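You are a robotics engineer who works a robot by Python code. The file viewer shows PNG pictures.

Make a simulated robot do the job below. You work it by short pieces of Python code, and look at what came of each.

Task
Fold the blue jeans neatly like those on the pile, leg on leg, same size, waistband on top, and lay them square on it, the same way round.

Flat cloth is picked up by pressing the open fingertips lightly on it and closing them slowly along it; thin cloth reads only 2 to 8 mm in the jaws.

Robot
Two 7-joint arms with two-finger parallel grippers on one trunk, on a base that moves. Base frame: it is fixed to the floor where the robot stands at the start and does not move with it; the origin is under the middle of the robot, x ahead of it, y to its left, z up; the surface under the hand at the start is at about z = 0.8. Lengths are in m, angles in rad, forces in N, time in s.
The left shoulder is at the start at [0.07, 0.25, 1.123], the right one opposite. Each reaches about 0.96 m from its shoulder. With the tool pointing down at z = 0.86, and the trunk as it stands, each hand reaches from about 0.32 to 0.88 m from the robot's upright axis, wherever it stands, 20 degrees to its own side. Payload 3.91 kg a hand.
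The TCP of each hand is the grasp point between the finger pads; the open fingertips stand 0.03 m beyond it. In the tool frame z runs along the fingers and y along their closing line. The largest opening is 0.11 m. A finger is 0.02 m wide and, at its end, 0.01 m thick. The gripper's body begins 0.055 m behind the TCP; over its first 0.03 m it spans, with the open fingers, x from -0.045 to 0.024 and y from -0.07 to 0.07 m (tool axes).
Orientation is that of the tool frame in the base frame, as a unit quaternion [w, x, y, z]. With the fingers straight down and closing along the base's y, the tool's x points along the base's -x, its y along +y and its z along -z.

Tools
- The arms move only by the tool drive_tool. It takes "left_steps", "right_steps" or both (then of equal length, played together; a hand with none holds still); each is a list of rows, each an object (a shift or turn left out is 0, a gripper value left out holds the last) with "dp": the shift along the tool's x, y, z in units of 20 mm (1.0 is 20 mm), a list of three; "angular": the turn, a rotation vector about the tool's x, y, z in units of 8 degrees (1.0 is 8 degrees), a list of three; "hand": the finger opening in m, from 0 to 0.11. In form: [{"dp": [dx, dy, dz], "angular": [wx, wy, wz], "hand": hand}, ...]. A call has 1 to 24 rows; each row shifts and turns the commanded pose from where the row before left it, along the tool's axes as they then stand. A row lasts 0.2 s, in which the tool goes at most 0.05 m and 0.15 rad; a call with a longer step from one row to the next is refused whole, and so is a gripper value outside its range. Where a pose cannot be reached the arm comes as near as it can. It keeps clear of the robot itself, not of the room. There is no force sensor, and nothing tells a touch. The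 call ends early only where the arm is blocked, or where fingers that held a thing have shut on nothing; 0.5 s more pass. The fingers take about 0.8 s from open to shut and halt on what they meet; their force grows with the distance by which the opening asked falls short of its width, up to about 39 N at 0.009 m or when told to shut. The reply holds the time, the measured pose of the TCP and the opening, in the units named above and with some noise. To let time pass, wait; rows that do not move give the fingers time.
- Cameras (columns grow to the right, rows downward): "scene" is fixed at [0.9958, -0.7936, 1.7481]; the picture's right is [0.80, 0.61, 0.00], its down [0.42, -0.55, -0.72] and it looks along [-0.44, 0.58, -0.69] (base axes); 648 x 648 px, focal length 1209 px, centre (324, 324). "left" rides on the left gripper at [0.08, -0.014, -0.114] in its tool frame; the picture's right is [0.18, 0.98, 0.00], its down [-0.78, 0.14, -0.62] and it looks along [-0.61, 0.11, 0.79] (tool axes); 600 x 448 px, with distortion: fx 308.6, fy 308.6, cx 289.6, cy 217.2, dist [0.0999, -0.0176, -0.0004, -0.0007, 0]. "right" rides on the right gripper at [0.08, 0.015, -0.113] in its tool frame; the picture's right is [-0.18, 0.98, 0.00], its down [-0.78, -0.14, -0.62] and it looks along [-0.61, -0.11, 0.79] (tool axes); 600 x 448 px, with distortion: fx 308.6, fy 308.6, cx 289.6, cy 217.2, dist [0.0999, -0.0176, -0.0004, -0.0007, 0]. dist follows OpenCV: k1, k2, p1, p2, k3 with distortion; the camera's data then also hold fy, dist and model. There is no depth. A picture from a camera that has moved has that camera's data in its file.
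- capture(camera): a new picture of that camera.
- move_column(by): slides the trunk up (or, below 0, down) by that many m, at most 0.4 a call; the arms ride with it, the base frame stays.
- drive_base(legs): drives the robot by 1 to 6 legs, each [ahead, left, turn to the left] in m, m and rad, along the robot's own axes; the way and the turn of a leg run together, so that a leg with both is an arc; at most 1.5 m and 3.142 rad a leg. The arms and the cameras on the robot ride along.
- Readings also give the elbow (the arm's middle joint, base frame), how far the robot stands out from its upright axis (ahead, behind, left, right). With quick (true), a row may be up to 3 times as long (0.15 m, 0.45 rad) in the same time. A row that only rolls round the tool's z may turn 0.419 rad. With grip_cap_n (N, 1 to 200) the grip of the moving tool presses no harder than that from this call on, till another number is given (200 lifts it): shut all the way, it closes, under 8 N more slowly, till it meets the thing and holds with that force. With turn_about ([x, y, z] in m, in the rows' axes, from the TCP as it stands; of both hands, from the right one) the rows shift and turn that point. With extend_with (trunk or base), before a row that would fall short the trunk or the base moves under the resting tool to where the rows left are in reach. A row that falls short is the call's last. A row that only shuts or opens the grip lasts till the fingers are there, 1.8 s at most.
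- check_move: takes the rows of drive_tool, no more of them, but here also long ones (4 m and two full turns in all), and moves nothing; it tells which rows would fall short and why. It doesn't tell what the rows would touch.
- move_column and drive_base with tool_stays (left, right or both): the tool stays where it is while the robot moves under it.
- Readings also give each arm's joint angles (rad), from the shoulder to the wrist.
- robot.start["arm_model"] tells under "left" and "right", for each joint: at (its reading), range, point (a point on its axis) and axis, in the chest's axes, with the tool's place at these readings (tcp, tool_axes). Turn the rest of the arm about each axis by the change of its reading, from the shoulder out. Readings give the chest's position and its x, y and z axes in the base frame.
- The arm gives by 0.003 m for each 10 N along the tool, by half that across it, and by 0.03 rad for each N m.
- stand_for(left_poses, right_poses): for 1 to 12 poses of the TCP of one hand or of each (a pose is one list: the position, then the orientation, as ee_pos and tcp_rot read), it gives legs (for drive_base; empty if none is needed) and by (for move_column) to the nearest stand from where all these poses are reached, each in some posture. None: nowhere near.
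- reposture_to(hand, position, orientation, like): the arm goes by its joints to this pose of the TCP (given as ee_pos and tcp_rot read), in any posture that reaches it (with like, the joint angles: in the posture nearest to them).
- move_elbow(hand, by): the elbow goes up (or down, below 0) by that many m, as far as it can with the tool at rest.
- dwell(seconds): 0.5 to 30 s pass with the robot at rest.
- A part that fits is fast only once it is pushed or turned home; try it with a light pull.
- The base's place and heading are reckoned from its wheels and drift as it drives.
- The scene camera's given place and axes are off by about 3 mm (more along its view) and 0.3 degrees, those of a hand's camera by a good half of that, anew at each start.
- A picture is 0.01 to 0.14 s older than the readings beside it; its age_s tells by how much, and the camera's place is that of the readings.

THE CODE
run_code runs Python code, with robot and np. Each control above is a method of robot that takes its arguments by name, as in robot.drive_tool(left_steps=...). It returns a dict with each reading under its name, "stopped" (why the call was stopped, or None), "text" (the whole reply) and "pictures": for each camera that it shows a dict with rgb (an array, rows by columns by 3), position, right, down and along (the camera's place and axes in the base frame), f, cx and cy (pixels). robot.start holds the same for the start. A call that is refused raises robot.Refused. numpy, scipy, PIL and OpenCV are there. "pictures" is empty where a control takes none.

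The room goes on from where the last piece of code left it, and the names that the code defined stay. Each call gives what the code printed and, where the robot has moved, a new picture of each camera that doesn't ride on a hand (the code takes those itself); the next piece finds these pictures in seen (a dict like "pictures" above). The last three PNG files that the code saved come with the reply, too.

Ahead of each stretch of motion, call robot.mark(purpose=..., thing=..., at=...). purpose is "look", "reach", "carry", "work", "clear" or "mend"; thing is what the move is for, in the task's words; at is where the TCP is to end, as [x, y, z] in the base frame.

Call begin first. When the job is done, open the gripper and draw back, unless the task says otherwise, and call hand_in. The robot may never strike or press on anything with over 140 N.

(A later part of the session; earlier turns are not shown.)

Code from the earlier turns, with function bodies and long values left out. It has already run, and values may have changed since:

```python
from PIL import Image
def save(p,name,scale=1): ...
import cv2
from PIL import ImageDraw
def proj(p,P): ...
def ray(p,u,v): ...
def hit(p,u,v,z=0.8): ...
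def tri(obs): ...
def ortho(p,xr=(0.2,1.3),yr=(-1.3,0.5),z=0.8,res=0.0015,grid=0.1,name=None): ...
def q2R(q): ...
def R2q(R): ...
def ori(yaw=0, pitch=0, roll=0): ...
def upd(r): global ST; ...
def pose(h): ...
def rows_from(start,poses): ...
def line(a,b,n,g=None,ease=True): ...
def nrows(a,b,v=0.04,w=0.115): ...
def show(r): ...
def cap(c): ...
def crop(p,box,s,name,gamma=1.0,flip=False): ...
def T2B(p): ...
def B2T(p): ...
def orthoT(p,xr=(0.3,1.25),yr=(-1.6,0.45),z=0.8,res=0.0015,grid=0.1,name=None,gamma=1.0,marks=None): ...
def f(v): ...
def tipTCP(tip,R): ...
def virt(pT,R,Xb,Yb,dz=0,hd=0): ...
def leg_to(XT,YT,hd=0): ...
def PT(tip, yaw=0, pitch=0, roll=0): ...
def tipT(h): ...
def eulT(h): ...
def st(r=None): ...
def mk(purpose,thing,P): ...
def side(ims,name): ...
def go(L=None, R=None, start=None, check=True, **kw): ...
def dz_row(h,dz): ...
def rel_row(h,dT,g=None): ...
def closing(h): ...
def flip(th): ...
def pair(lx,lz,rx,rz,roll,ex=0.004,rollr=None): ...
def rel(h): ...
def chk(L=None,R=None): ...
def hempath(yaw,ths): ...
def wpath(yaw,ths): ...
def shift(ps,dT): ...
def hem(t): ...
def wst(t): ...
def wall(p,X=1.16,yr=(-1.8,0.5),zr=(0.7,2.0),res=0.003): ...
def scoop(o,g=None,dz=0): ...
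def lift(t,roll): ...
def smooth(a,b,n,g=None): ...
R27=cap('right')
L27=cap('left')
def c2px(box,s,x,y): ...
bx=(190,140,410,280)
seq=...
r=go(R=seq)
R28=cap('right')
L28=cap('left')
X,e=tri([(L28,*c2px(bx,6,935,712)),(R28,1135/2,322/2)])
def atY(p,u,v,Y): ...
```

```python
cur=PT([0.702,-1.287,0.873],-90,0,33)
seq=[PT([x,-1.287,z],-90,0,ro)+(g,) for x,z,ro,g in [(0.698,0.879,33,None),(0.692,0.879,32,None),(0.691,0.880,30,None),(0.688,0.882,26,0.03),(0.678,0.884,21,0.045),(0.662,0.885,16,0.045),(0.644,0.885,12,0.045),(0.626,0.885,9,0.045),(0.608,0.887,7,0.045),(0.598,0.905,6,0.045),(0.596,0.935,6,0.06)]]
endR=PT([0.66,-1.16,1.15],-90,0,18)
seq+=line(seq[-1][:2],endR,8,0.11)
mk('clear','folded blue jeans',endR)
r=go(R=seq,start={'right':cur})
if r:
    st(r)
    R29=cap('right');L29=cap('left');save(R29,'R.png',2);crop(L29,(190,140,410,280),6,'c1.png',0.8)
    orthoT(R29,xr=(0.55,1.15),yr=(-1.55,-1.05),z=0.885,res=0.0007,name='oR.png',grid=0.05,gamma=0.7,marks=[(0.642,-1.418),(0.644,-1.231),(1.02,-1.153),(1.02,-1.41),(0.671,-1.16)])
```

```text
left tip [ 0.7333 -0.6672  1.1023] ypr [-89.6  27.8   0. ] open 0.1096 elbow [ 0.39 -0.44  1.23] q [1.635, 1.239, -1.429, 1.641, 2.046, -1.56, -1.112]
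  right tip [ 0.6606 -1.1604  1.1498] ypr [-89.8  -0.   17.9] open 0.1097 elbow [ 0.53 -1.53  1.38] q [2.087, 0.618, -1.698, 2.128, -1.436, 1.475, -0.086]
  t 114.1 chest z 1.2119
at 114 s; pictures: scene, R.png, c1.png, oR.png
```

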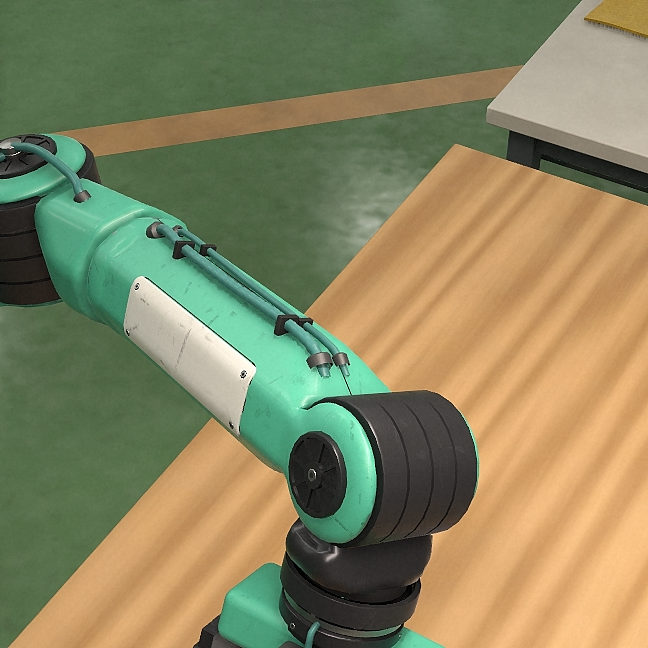

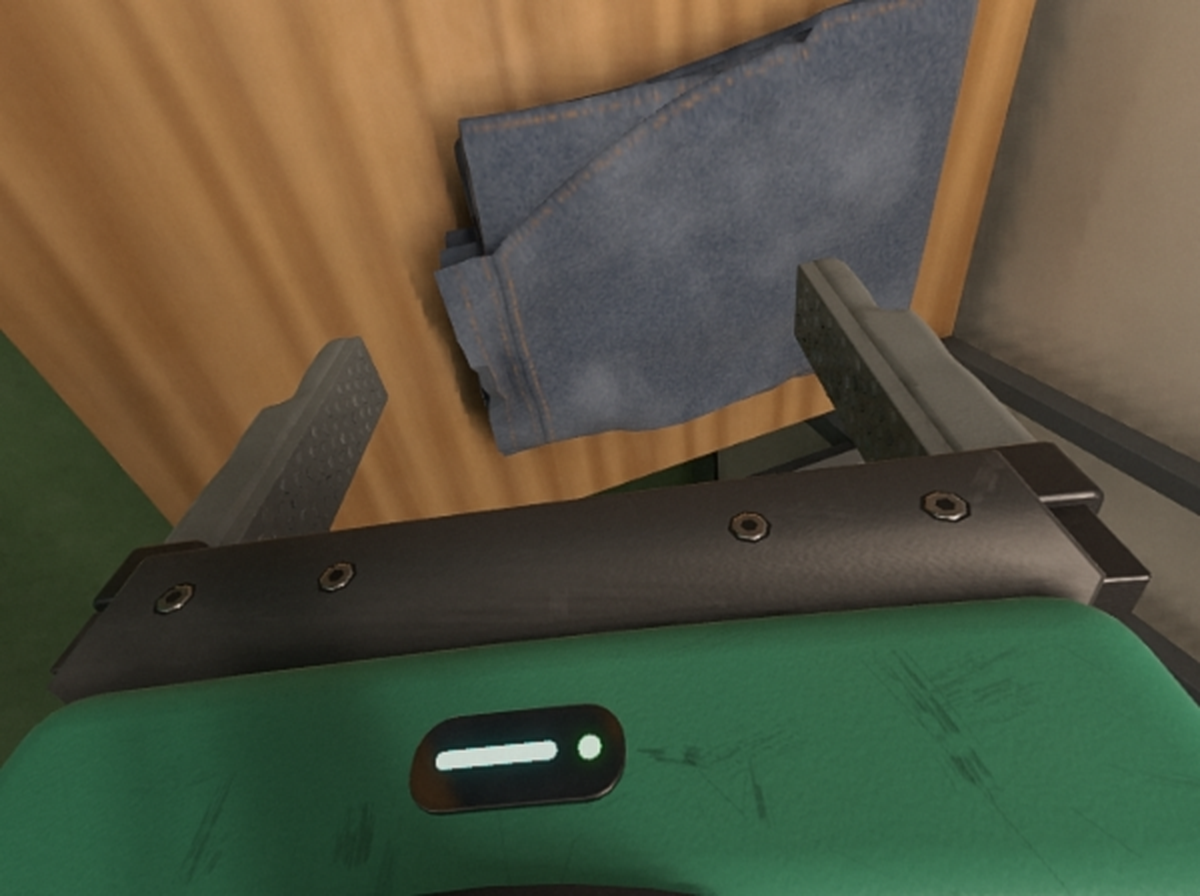

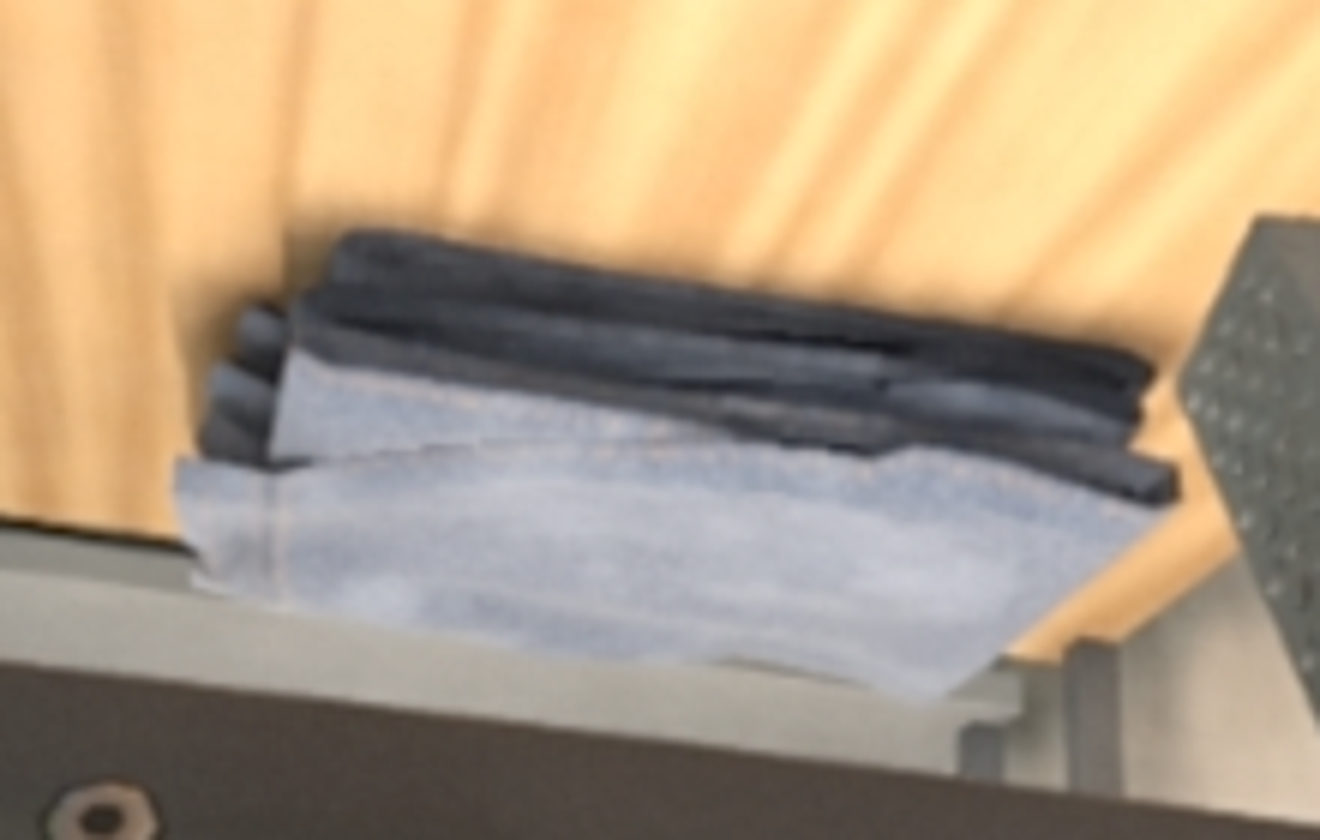

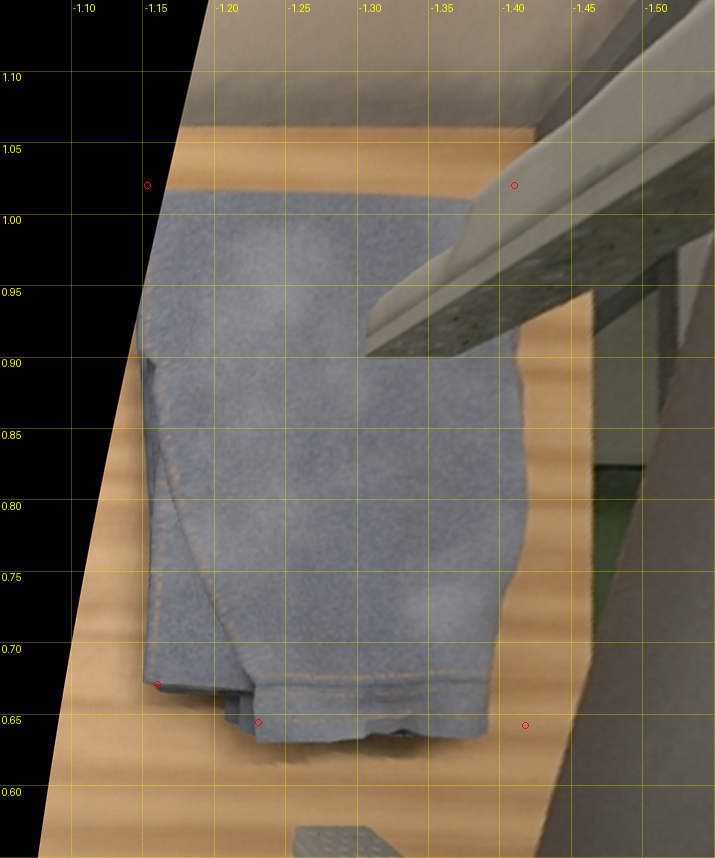

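```python
crop(R29,(195,100,355,240),8,'c2.png',0.55)
for nm,a,b in (('waist left',(176,459),(435/2,272/2)),('waist right',(192,582),(503/2,455/2)),('knee left',(292,349),(461/2,119/2)),('hip notch',(918,447),(825/2,11/2))):
    X,e=tri([(L29,*c2px(bx,6,*a)),(R29,*b)]);print(nm,B2T(X).round(3),np.round(e,4))
print('far left apex',atY(L29,*c2px(bx,6,1180,485),-1.15))
for P in ([0.642,-1.418,0.85],[0.847,-1.418,0.85]): print((2*proj(R29,T2B(P))[:2]).round())
```

```text
waist left [ 0.635 -1.226  0.897] [0.0028 0.0028]
waist right [ 0.637 -1.386  0.891] [0.0007 0.0007]
knee left [ 0.677 -1.151  0.878] [0.002 0.002]
hip notch [ 0.916 -1.148  0.88 ] [0.0032 0.0032]
far left apex [ 1.024 -1.15   0.88 ]
[509. 454.]
[718. 383.]
at 114 s; pictures: c2.png
```

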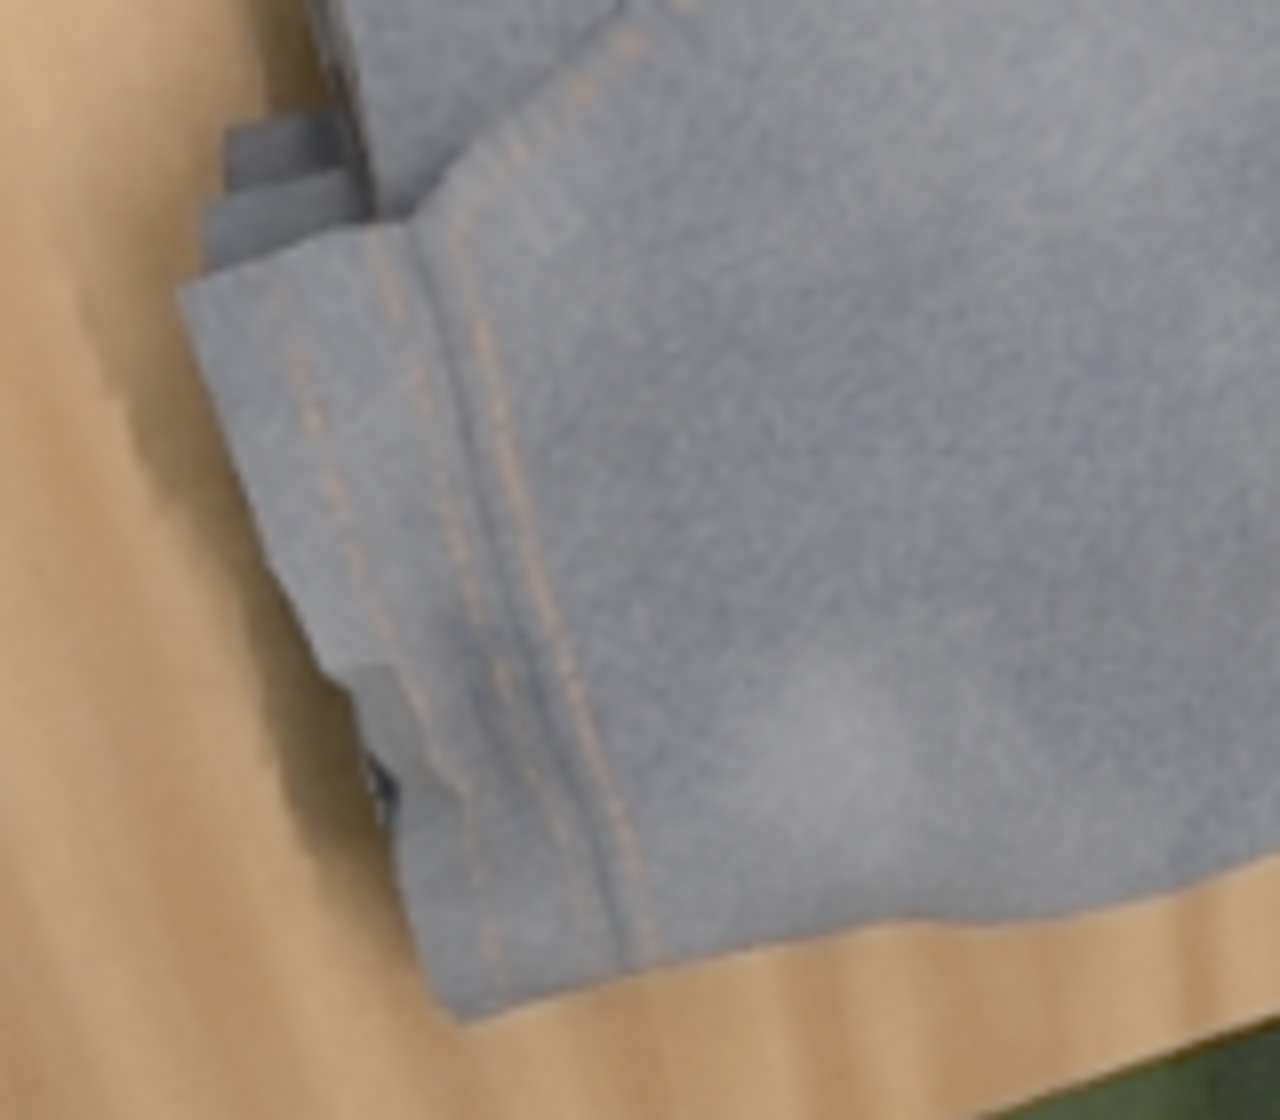

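```python
for d in ([0,0,0],[-0.10,0,0],[-0.14,0,0],[-0.18,0,0]):
    for ro in (68,):
        ps=[PT([0.60,-1.25,1.03],-90,0,45)+(None,),PT([0.56,-1.34,0.925],-90,0,ro)+(None,),PT([0.675,-1.34,0.895],-90,0,ro)+(None,),PT([0.68,-1.47,0.905],-90,0,ro)+(None,),PT([0.60,-1.47,0.93],-90,0,ro)+(None,),PT([0.58,-1.35,1.08],-90,0,35)+(None,)]
        print(d,ro);chk(R=shift(ps,d))
```

```text
[0, 0, 0] 68
right hand would fall short: row 1, 2, 3, 4, 5, 6 (row 1: joint 4 at its end (1 is at the shoulder); short by 0.063 m and 0.175 rad; the last pose is in reach with the trunk moved by -0.15 m; with extend_with the robot looks for a place from which the rows are in reach)
[-0.1, 0, 0] 68
right hand would fall short: row 2, 3, 4, 5, 6 (row 2: joint 4, 5 at its end (1 is at the shoulder); short by 0.088 m and 0.244 rad; another posture of the arm reaches the last pose; with extend_with the robot looks for a place from which the rows are in reach)
[-0.14, 0, 0] 68
right hand would fall short: row 2, 3, 4, 5, 6 (row 2: joint 5 at its end (1 is at the shoulder); short by 0.082 m and 0.227 rad; another posture of the arm reaches the last pose; with extend_with the robot looks for a place from which the rows are in reach)
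[-0.18, 0, 0] 68
right hand would fall short: row 2, 3, 4, 5 (row 2: joint 5 at its end (1 is at the shoulder); short by 0.075 m and 0.209 rad; another posture of the arm reaches the last pose; with extend_with the robot looks for a place from which the rows are in reach)
at 114 s; pictures: scene
```

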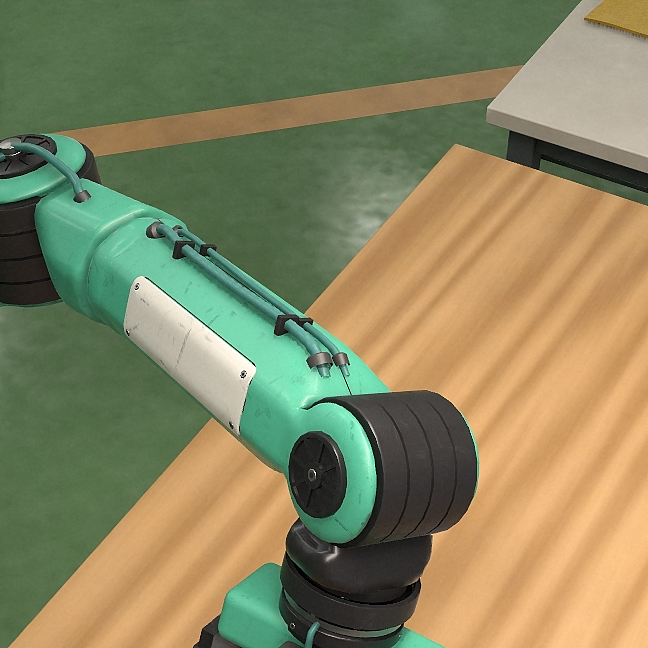

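```python
def fixposes(ro,yaw=-90): return [PT([0.60,-1.28,1.03],yaw,0,45)+(None,),PT([0.56,-1.34,0.925],yaw,0,ro)+(None,),PT([0.675,-1.34,0.895],yaw,0,ro)+(None,),PT([0.68,-1.47,0.905],yaw,0,ro)+(None,),PT([0.60,-1.47,0.93],yaw,0,ro)+(None,),PT([0.58,-1.40,1.05],yaw,0,40)+(None,)]
for d in ([-0.15,0.1,0],[-0.15,0.2,0],[-0.1,0.25,0],[-0.25,0,0],[-0.25,0.12,0],[-0.32,0,0],[-0.2,0,-0.1],[-0.2,0.1,-0.1]):
    for ro in (60,68):
        c=robot.check_move(right_steps=rows_from(pose('right'),shift(fixposes(ro),d)))
        print(d,ro,c['text'][:140])
```

```text
[-0.15, 0.1, 0] 60 right hand would fall short: row 2 (row 2: joint 5 at its end (1 is at the shoulder); short by 0.042 m and 0.087 rad; another posture of the
[-0.15, 0.1, 0] 68 right hand would fall short: row 2 (row 2: joint 5 at its end (1 is at the shoulder); short by 0.067 m and 0.209 rad; another posture of the
[-0.15, 0.2, 0] 60 right hand would fall short: row 2, 3, 4 (row 2: joint 3, 5 at its end (1 is at the shoulder); short by 0.023 m and 0.052 rad; another postu
[-0.15, 0.2, 0] 68 right hand would fall short: row 2, 3, 4, 5 (row 2: joint 5 at its end (1 is at the shoulder); short by 0.058 m and 0.175 rad; another postu
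[-0.1, 0.25, 0] 60 right hand would fall short: row 3, 4 (row 3: joint 3, 5 at its end (1 is at the shoulder); short by 0.086 m and 0.0 rad; another posture of
[-0.1, 0.25, 0] 68 right hand would fall short: row 2, 3, 4, 5 (row 2: joint 3, 5 at its end (1 is at the shoulder); short by 0.01 m and 0.035 rad; another pos
[-0.25, 0, 0] 60 right hand would fall short: row 2, 3, 4 (row 2: joint 5 at its end (1 is at the shoulder); short by 0.032 m and 0.07 rad; another posture o
[-0.25, 0, 0] 68 right hand would fall short: row 2, 3, 4, 5 (row 2: joint 5 at its end (1 is at the shoulder); short by 0.058 m and 0.175 rad; another postu
[-0.25, 0.12, 0] 60 every row is in reach
[-0.25, 0.12, 0] 68 every row is in reach
[-0.32, 0, 0] 60 right hand would fall short: row 2, 3 (row 2: joint 5 at its end (1 is at the shoulder); short by 0.018 m and 0.035 rad; another posture of 
[-0.32, 0, 0] 68 right hand would fall short: row 2, 3, 4, 5 (row 2: joint 5 at its end (1 is at the shoulder); short by 0.047 m and 0.14 rad; another postur
[-0.2, 0, -0.1] 60 every row is in reach
[-0.2, 0, -0.1] 68 right hand would fall short: row 2, 3, 4 (row 2: joint 5 at its end (1 is at the shoulder); short by 0.027 m and 0.087 rad; another posture 
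[-0.2, 0.1, -0.1] 60 every row is in reach
[-0.2, 0.1, -0.1] 68 every row is in reach
at 114 s; pictures: scene
```

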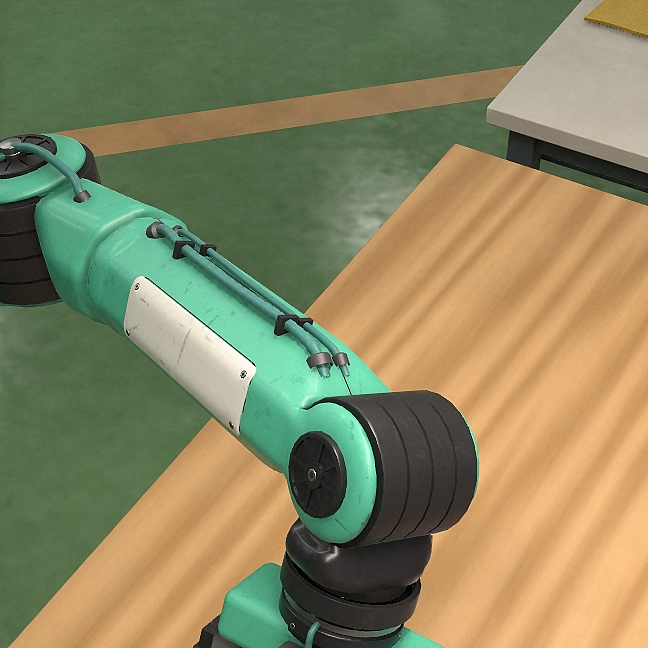

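```python
pre=PT([0.56,-1.34,0.925],-90,0,66)
mk('mend','waistband corner of the blue jeans',pre)
r=upd(robot.drive_base(legs=[[-0.25,0.12,0.0]]));print(B2T(list(r['robot x, y, heading'][:2])+[0]),r['stopped'])
n=nrows(pose('right'),pre,v=0.038,w=0.1);print(n)
r=go(R=line(pose('right'),pre,n,0.08))
if r:
    st(r);R30=cap('right');save(R30,'R.png',2);crop(R30,(130,40,430,260),4,'c1.png',0.55)
```

```text
[-0.08195613 -0.93908092  0.        ] None
11
  left tip [ 0.4829 -0.5476  1.1028] ypr [-89.7  27.8   0.1] open 0.1096 elbow [ 0.14 -0.32  1.23] q [1.635, 1.239, -1.429, 1.639, 2.046, -1.562, -1.114]
  right tip [ 0.5611 -1.3397  0.9242] ypr [-89.8   0.1  65.9] open 0.0797 elbow [ 0.02 -1.48  0.93] q [0.058, 0.796, -0.145, 2.018, -2.859, 0.798, -0.986]
  t 122.0 chest z 1.2119
at 122 s; pictures: scene, R.png, c1.png
```

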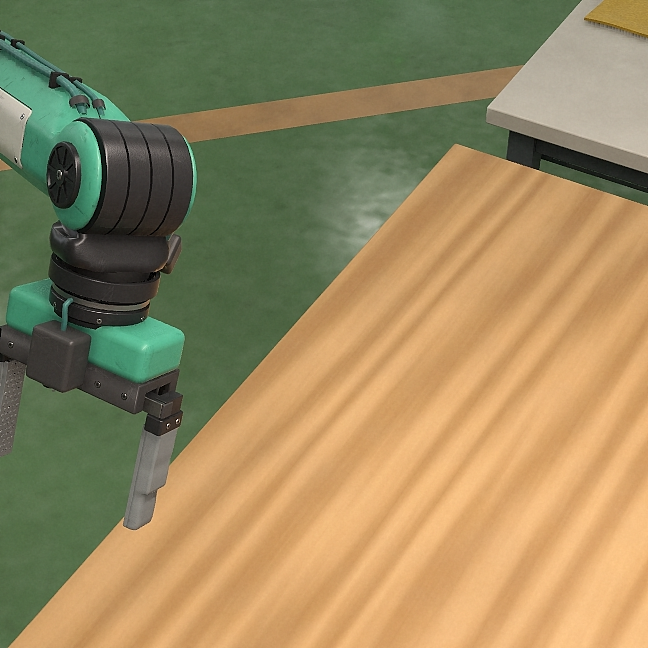

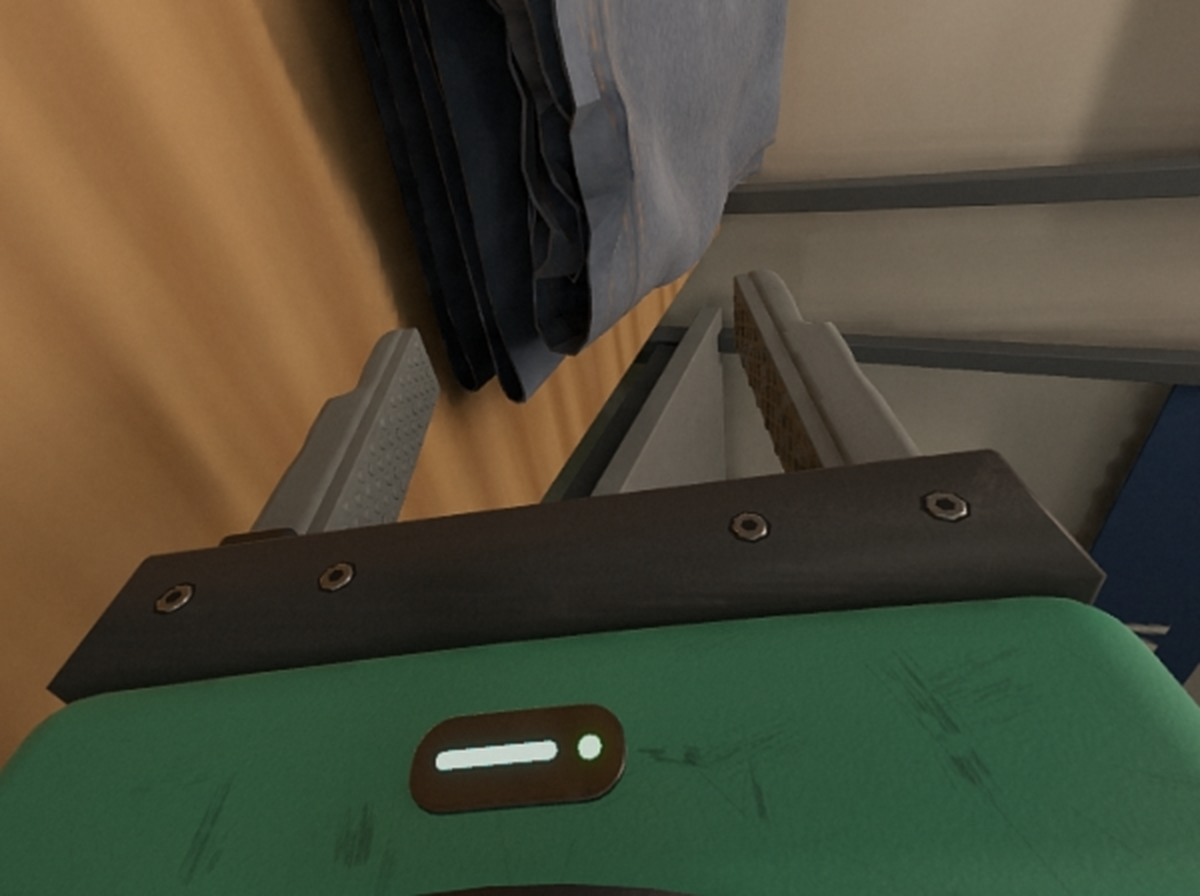

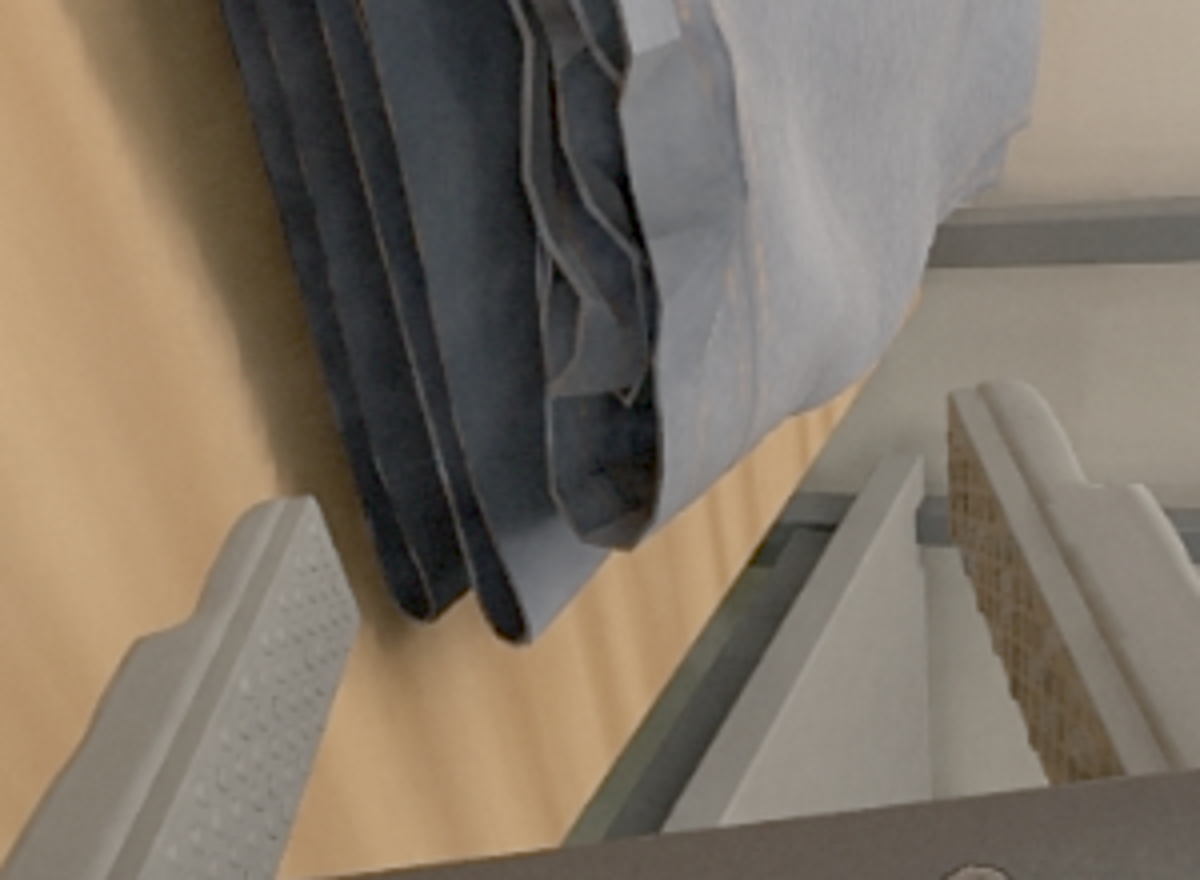

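```python
def front(p,X=0.637,yr=(-1.47,-1.24),zr=(0.79,0.93),res=0.0002,name='f.png',gamma=0.5):
    ys=np.arange(yr[1],yr[0],-res);zs=np.arange(zr[1],zr[0],-res)
    Z,Y=np.meshgrid(zs,ys,indexing='ij')
    P=T2B(np.stack([np.full_like(Z,X),Y,Z],-1).reshape(-1,3)).reshape(Z.shape+(3,))
    uv=proj(p,P);u=uv[...,0].astype(np.float32);v=uv[...,1].astype(np.float32);u[uv[...,2]<=0]=-10
    src=((np.asarray(p['rgb'])/255.)**gamma*255).astype(np.uint8)
    im=Image.fromarray(cv2.remap(src,u,v,cv2.INTER_CUBIC));d=ImageDraw.Draw(im,'RGBA')
    for z in np.arange(0.8,zr[1],0.02): r=(zr[1]-z)/res;d.line([(0,r),(im.width,r)],fill=(255,255,0,50));d.text((2,r),'%.2f'%z,fill=(255,255,0))
    for y in np.arange(-1.46,yr[1],0.02): c=(yr[1]-y)/res;d.line([(c,0),(c,im.height)],fill=(255,255,0,50));d.text((c,2),'%.2f'%y,fill=(255,255,0))
    im.save(name)
front(R30)
```

```text
at 122 s; pictures: f.png
```

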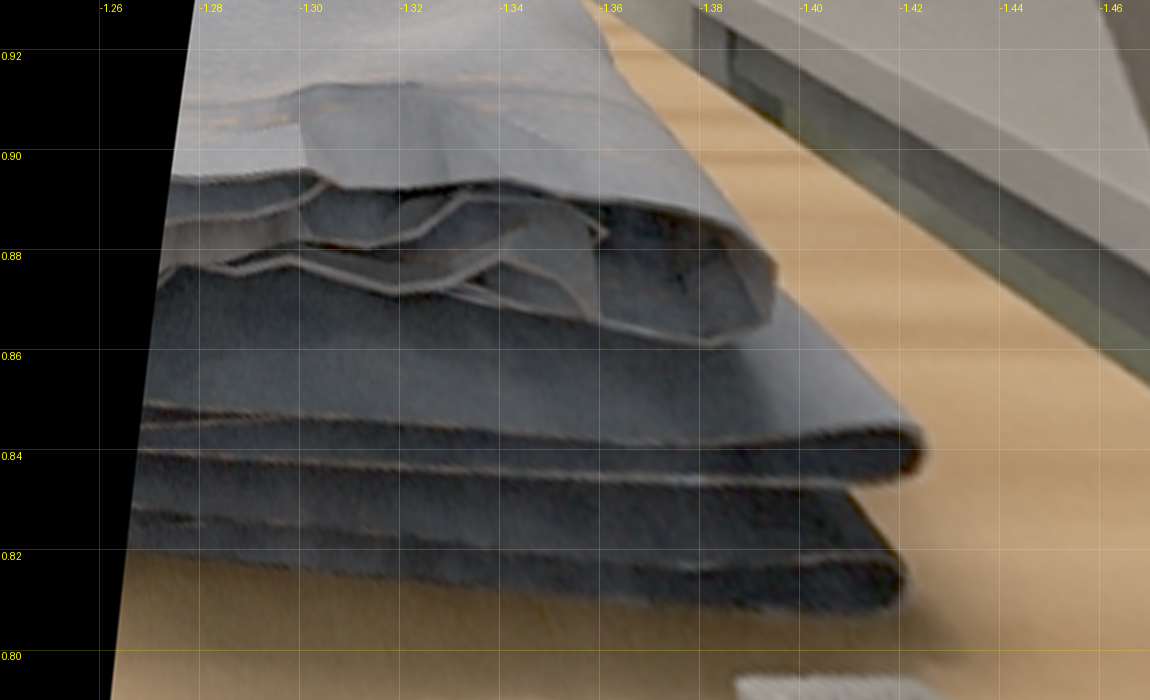

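```python
def low(x,y,z,ro=70,o=0.08):
    a=np.radians(ro);return PT([x+o/2*np.cos(a),y,z+o/2*np.sin(a)],-90,0,ro)+(None,)
sweep=[low(0.640,-1.318,0.864),low(0.664,-1.318,0.864),low(0.664,-1.335,0.868),low(0.664,-1.355,0.876),low(0.665,-1.378,0.884),low(0.668,-1.40,0.886),low(0.670,-1.422,0.882),low(0.670,-1.445,0.874),low(0.668,-1.465,0.870)]
out=[low(0.64,-1.47,0.88),low(0.61,-1.45,0.895,68),low(0.58,-1.42,0.905,66)]
ap=line(pose('right'),low(0.615,-1.318,0.865)[:2],4)
chk(R=ap+sweep+out)
r=go(R=ap)
if r:
    st(r);R31=cap('right');save(R31,'R.png',2);front(R31)
```

```text
every row is in reach
  left tip [ 0.4826 -0.5474  1.1028] ypr [-89.7  27.8   0.1] open 0.1096 elbow [ 0.14 -0.32  1.23] q [1.635, 1.239, -1.428, 1.641, 2.046, -1.562, -1.112]
  right tip [ 0.6285 -1.3178  0.9039] ypr [-89.9  -0.2  70.1] open 0.0797 elbow [ 0.07 -1.35  0.85] q [0.178, 0.398, -0.005, 1.815, -2.854, 0.752, -1.429]
  t 123.4 chest z 1.2119
at 123 s; pictures: scene, R.png, f.png
```

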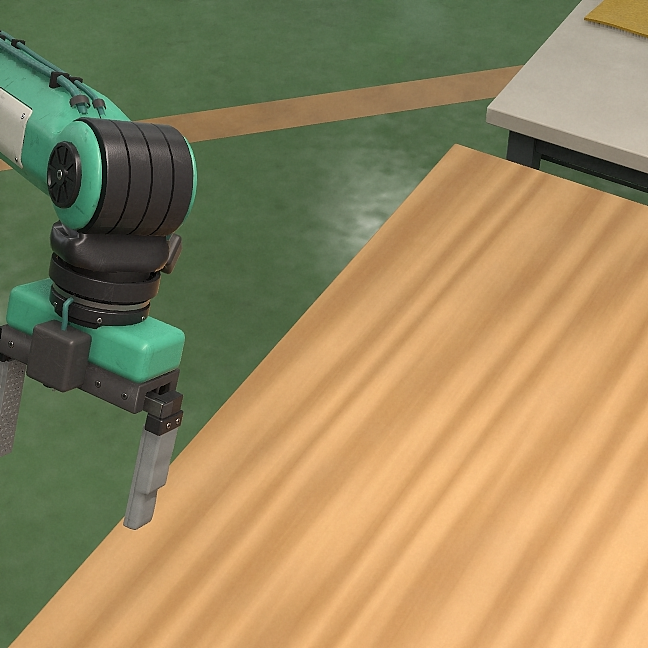

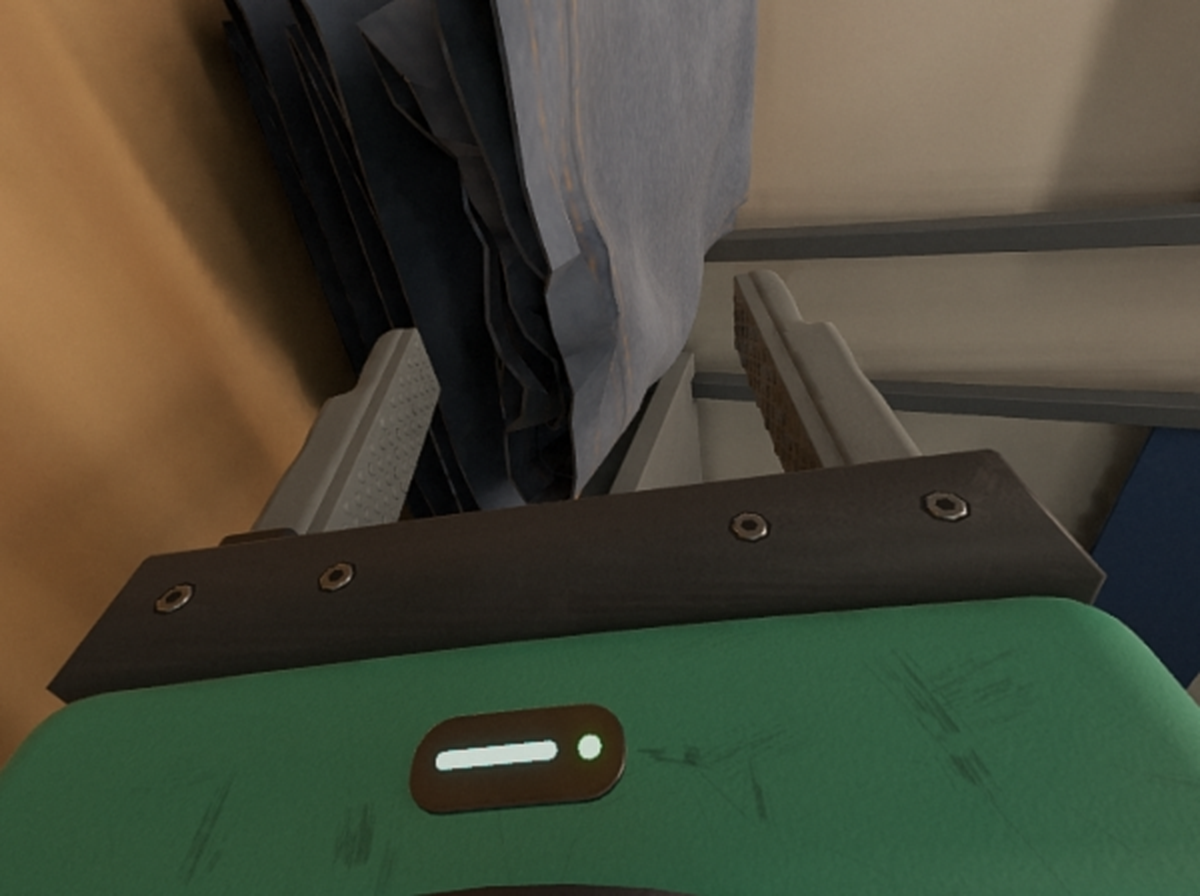

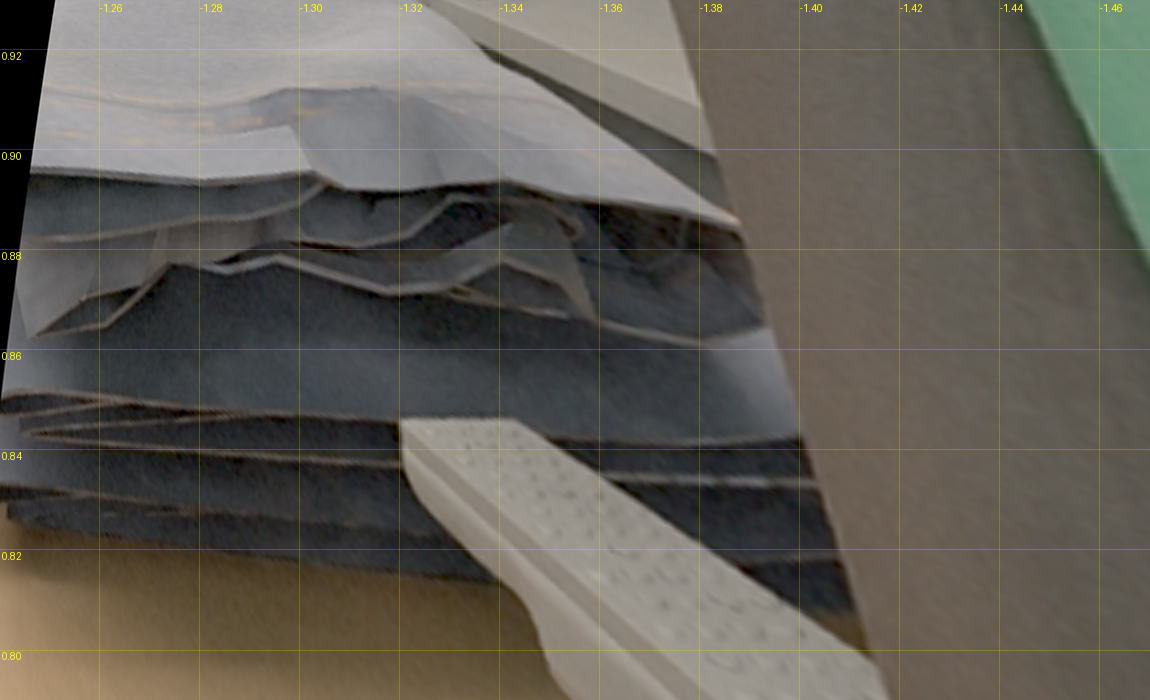

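```python
sweep=[low(0.632,-1.300,0.865),low(0.650,-1.298,0.865),low(0.663,-1.298,0.866),low(0.663,-1.302,0.876),low(0.663,-1.315,0.883),low(0.663,-1.333,0.884),low(0.663,-1.352,0.884),low(0.664,-1.371,0.884),low(0.667,-1.390,0.883),low(0.670,-1.408,0.881),low(0.671,-1.426,0.877),low(0.671,-1.444,0.872),low(0.670,-1.462,0.868)]
out=[low(0.645,-1.47,0.872),low(0.61,-1.46,0.88,69),low(0.58,-1.43,0.885,68),low(0.56,-1.39,0.887,67),low(0.55,-1.36,0.888,66)]
mk('mend','waistband corner of the blue jeans',sweep[-1])
r=go(R=sweep)
if r:
    st(r);R32=cap('right');save(R32,'R0.png',2)
    mk('clear','folded blue jeans',out[-1])
    r=go(R=out)
    if r: st(r);R33=cap('right');save(R33,'R.png',2);front(R33)
```

```text
left tip [ 0.4828 -0.5477  1.1028] ypr [-89.7  27.8   0.1] open 0.1096 elbow [ 0.14 -0.32  1.23] q [1.635, 1.241, -1.428, 1.642, 2.046, -1.562, -1.112]
  right tip [ 0.6827 -1.4629  0.9048] ypr [-90.2  -0.1  70. ] open 0.0797 elbow [ 0.15 -1.32  0.87] q [0.389, 0.321, 0.346, 1.456, -2.461, 0.799, -2.087]
  t 126.5 chest z 1.2121
  left tip [ 0.4831 -0.5476  1.1026] ypr [-89.7  27.8   0.1] open 0.1096 elbow [ 0.14 -0.32  1.22] q [1.635, 1.239, -1.429, 1.639, 2.046, -1.562, -1.114]
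  right tip [ 0.5667 -1.3603  0.9246] ypr [-89.9   0.3  65.9] open 0.0797 elbow [ 0.06 -1.26  0.82] q [0.14, 0.162, 0.351, 1.981, -2.698, 1.051, -1.864]
  t 128.4 chest z 1.2121
at 128 s; pictures: scene, R0.png, R.png, f.png
```

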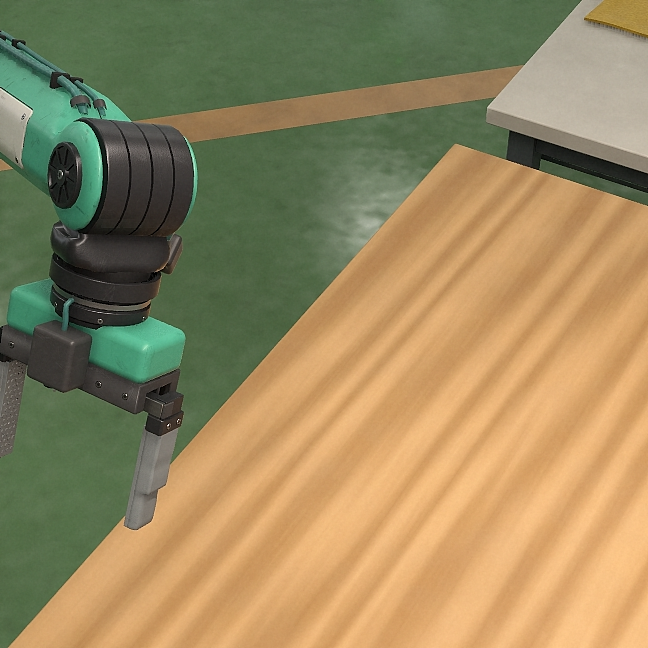

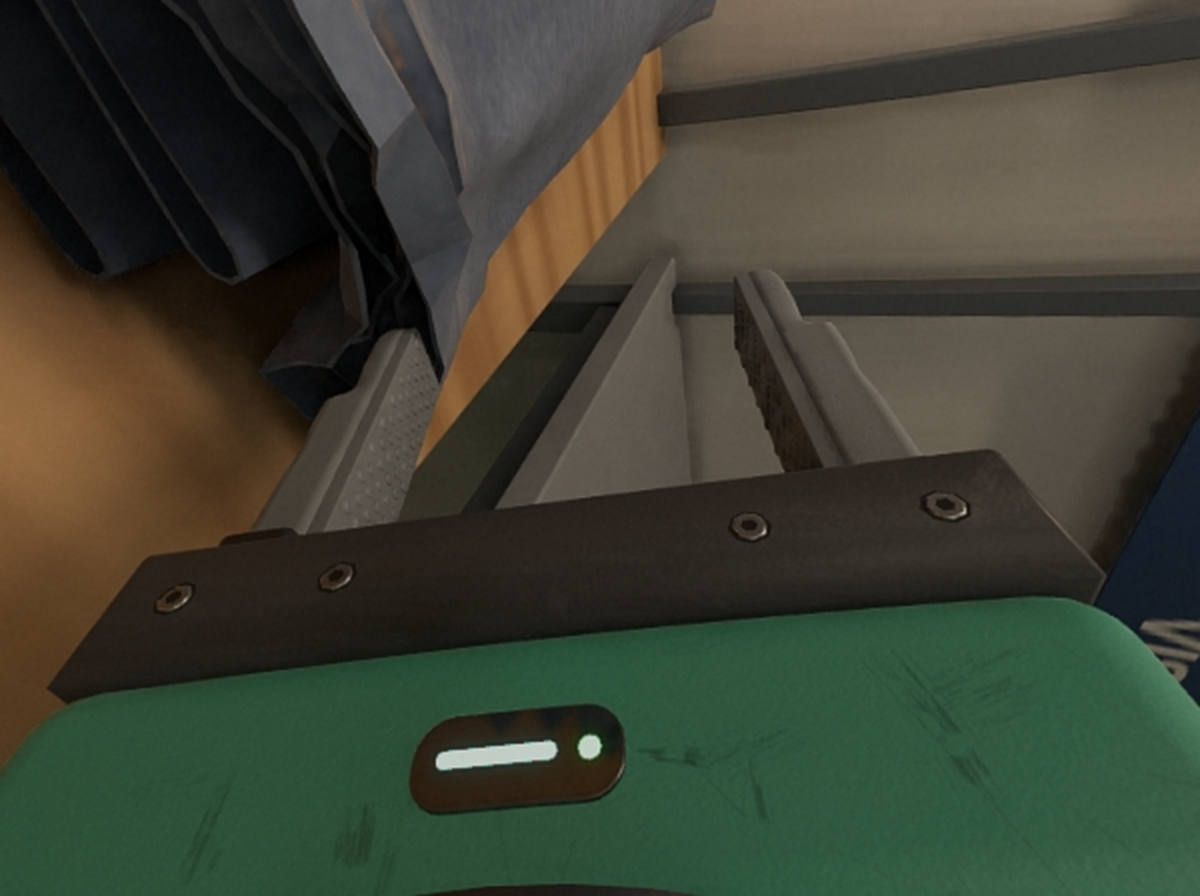

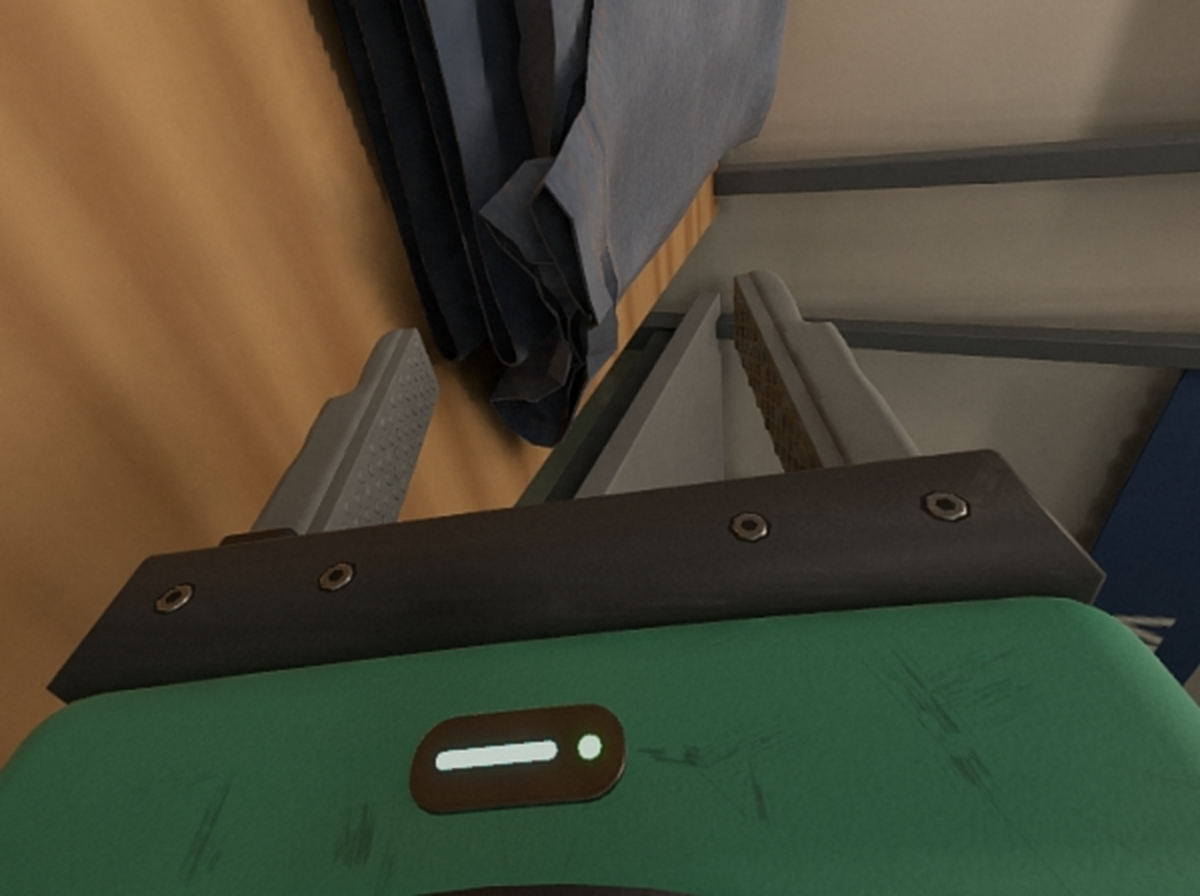

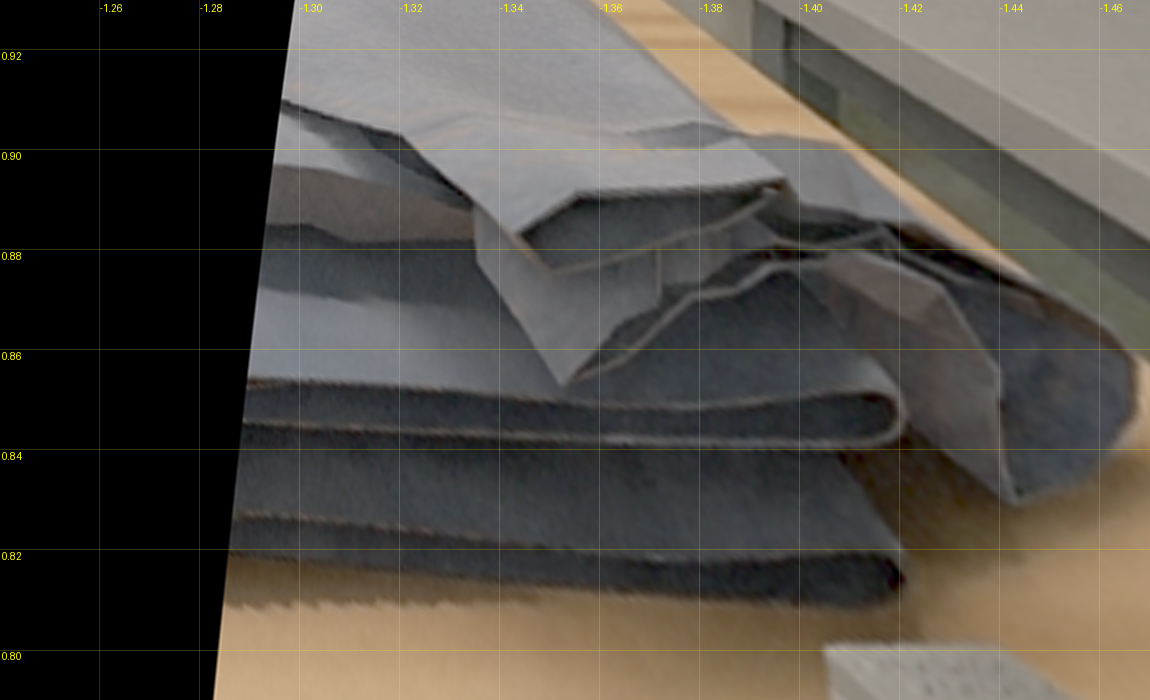

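```python
L33=cap('left');crop(L33,(250,150,470,290),6,'c1.png',0.8)
v=PT([0.62,-1.20,1.14],-90,0,24)
mk('mend','folded blue jeans',v)
n=nrows(pose('right'),v);r=go(R=line(pose('right'),v,n,0.11))
if r:
    st(r);R34=cap('right');save(R34,'R.png',2)
    orthoT(R34,xr=(0.55,1.15),yr=(-1.58,-1.05),z=0.88,res=0.0007,name='oR.png',grid=0.05,gamma=0.7,marks=[(0.642,-1.418),(0.644,-1.231),(1.02,-1.153),(1.02,-1.41),(0.671,-1.16)])
```

```text
left tip [ 0.4829 -0.5473  1.1026] ypr [-89.7  27.8   0.1] open 0.1096 elbow [ 0.14 -0.32  1.22] q [1.635, 1.241, -1.428, 1.644, 2.046, -1.56, -1.112]
  right tip [ 0.6203 -1.2003  1.1403] ypr [-90.2   0.2  24. ] open 0.1097 elbow [ 0.32 -1.38  1.09] q [1.173, 0.506, -0.565, 1.642, -2.316, 2.018, -0.983]
  t 130.7 chest z 1.2125
at 131 s; pictures: scene, c1.png, R.png, oR.png
```

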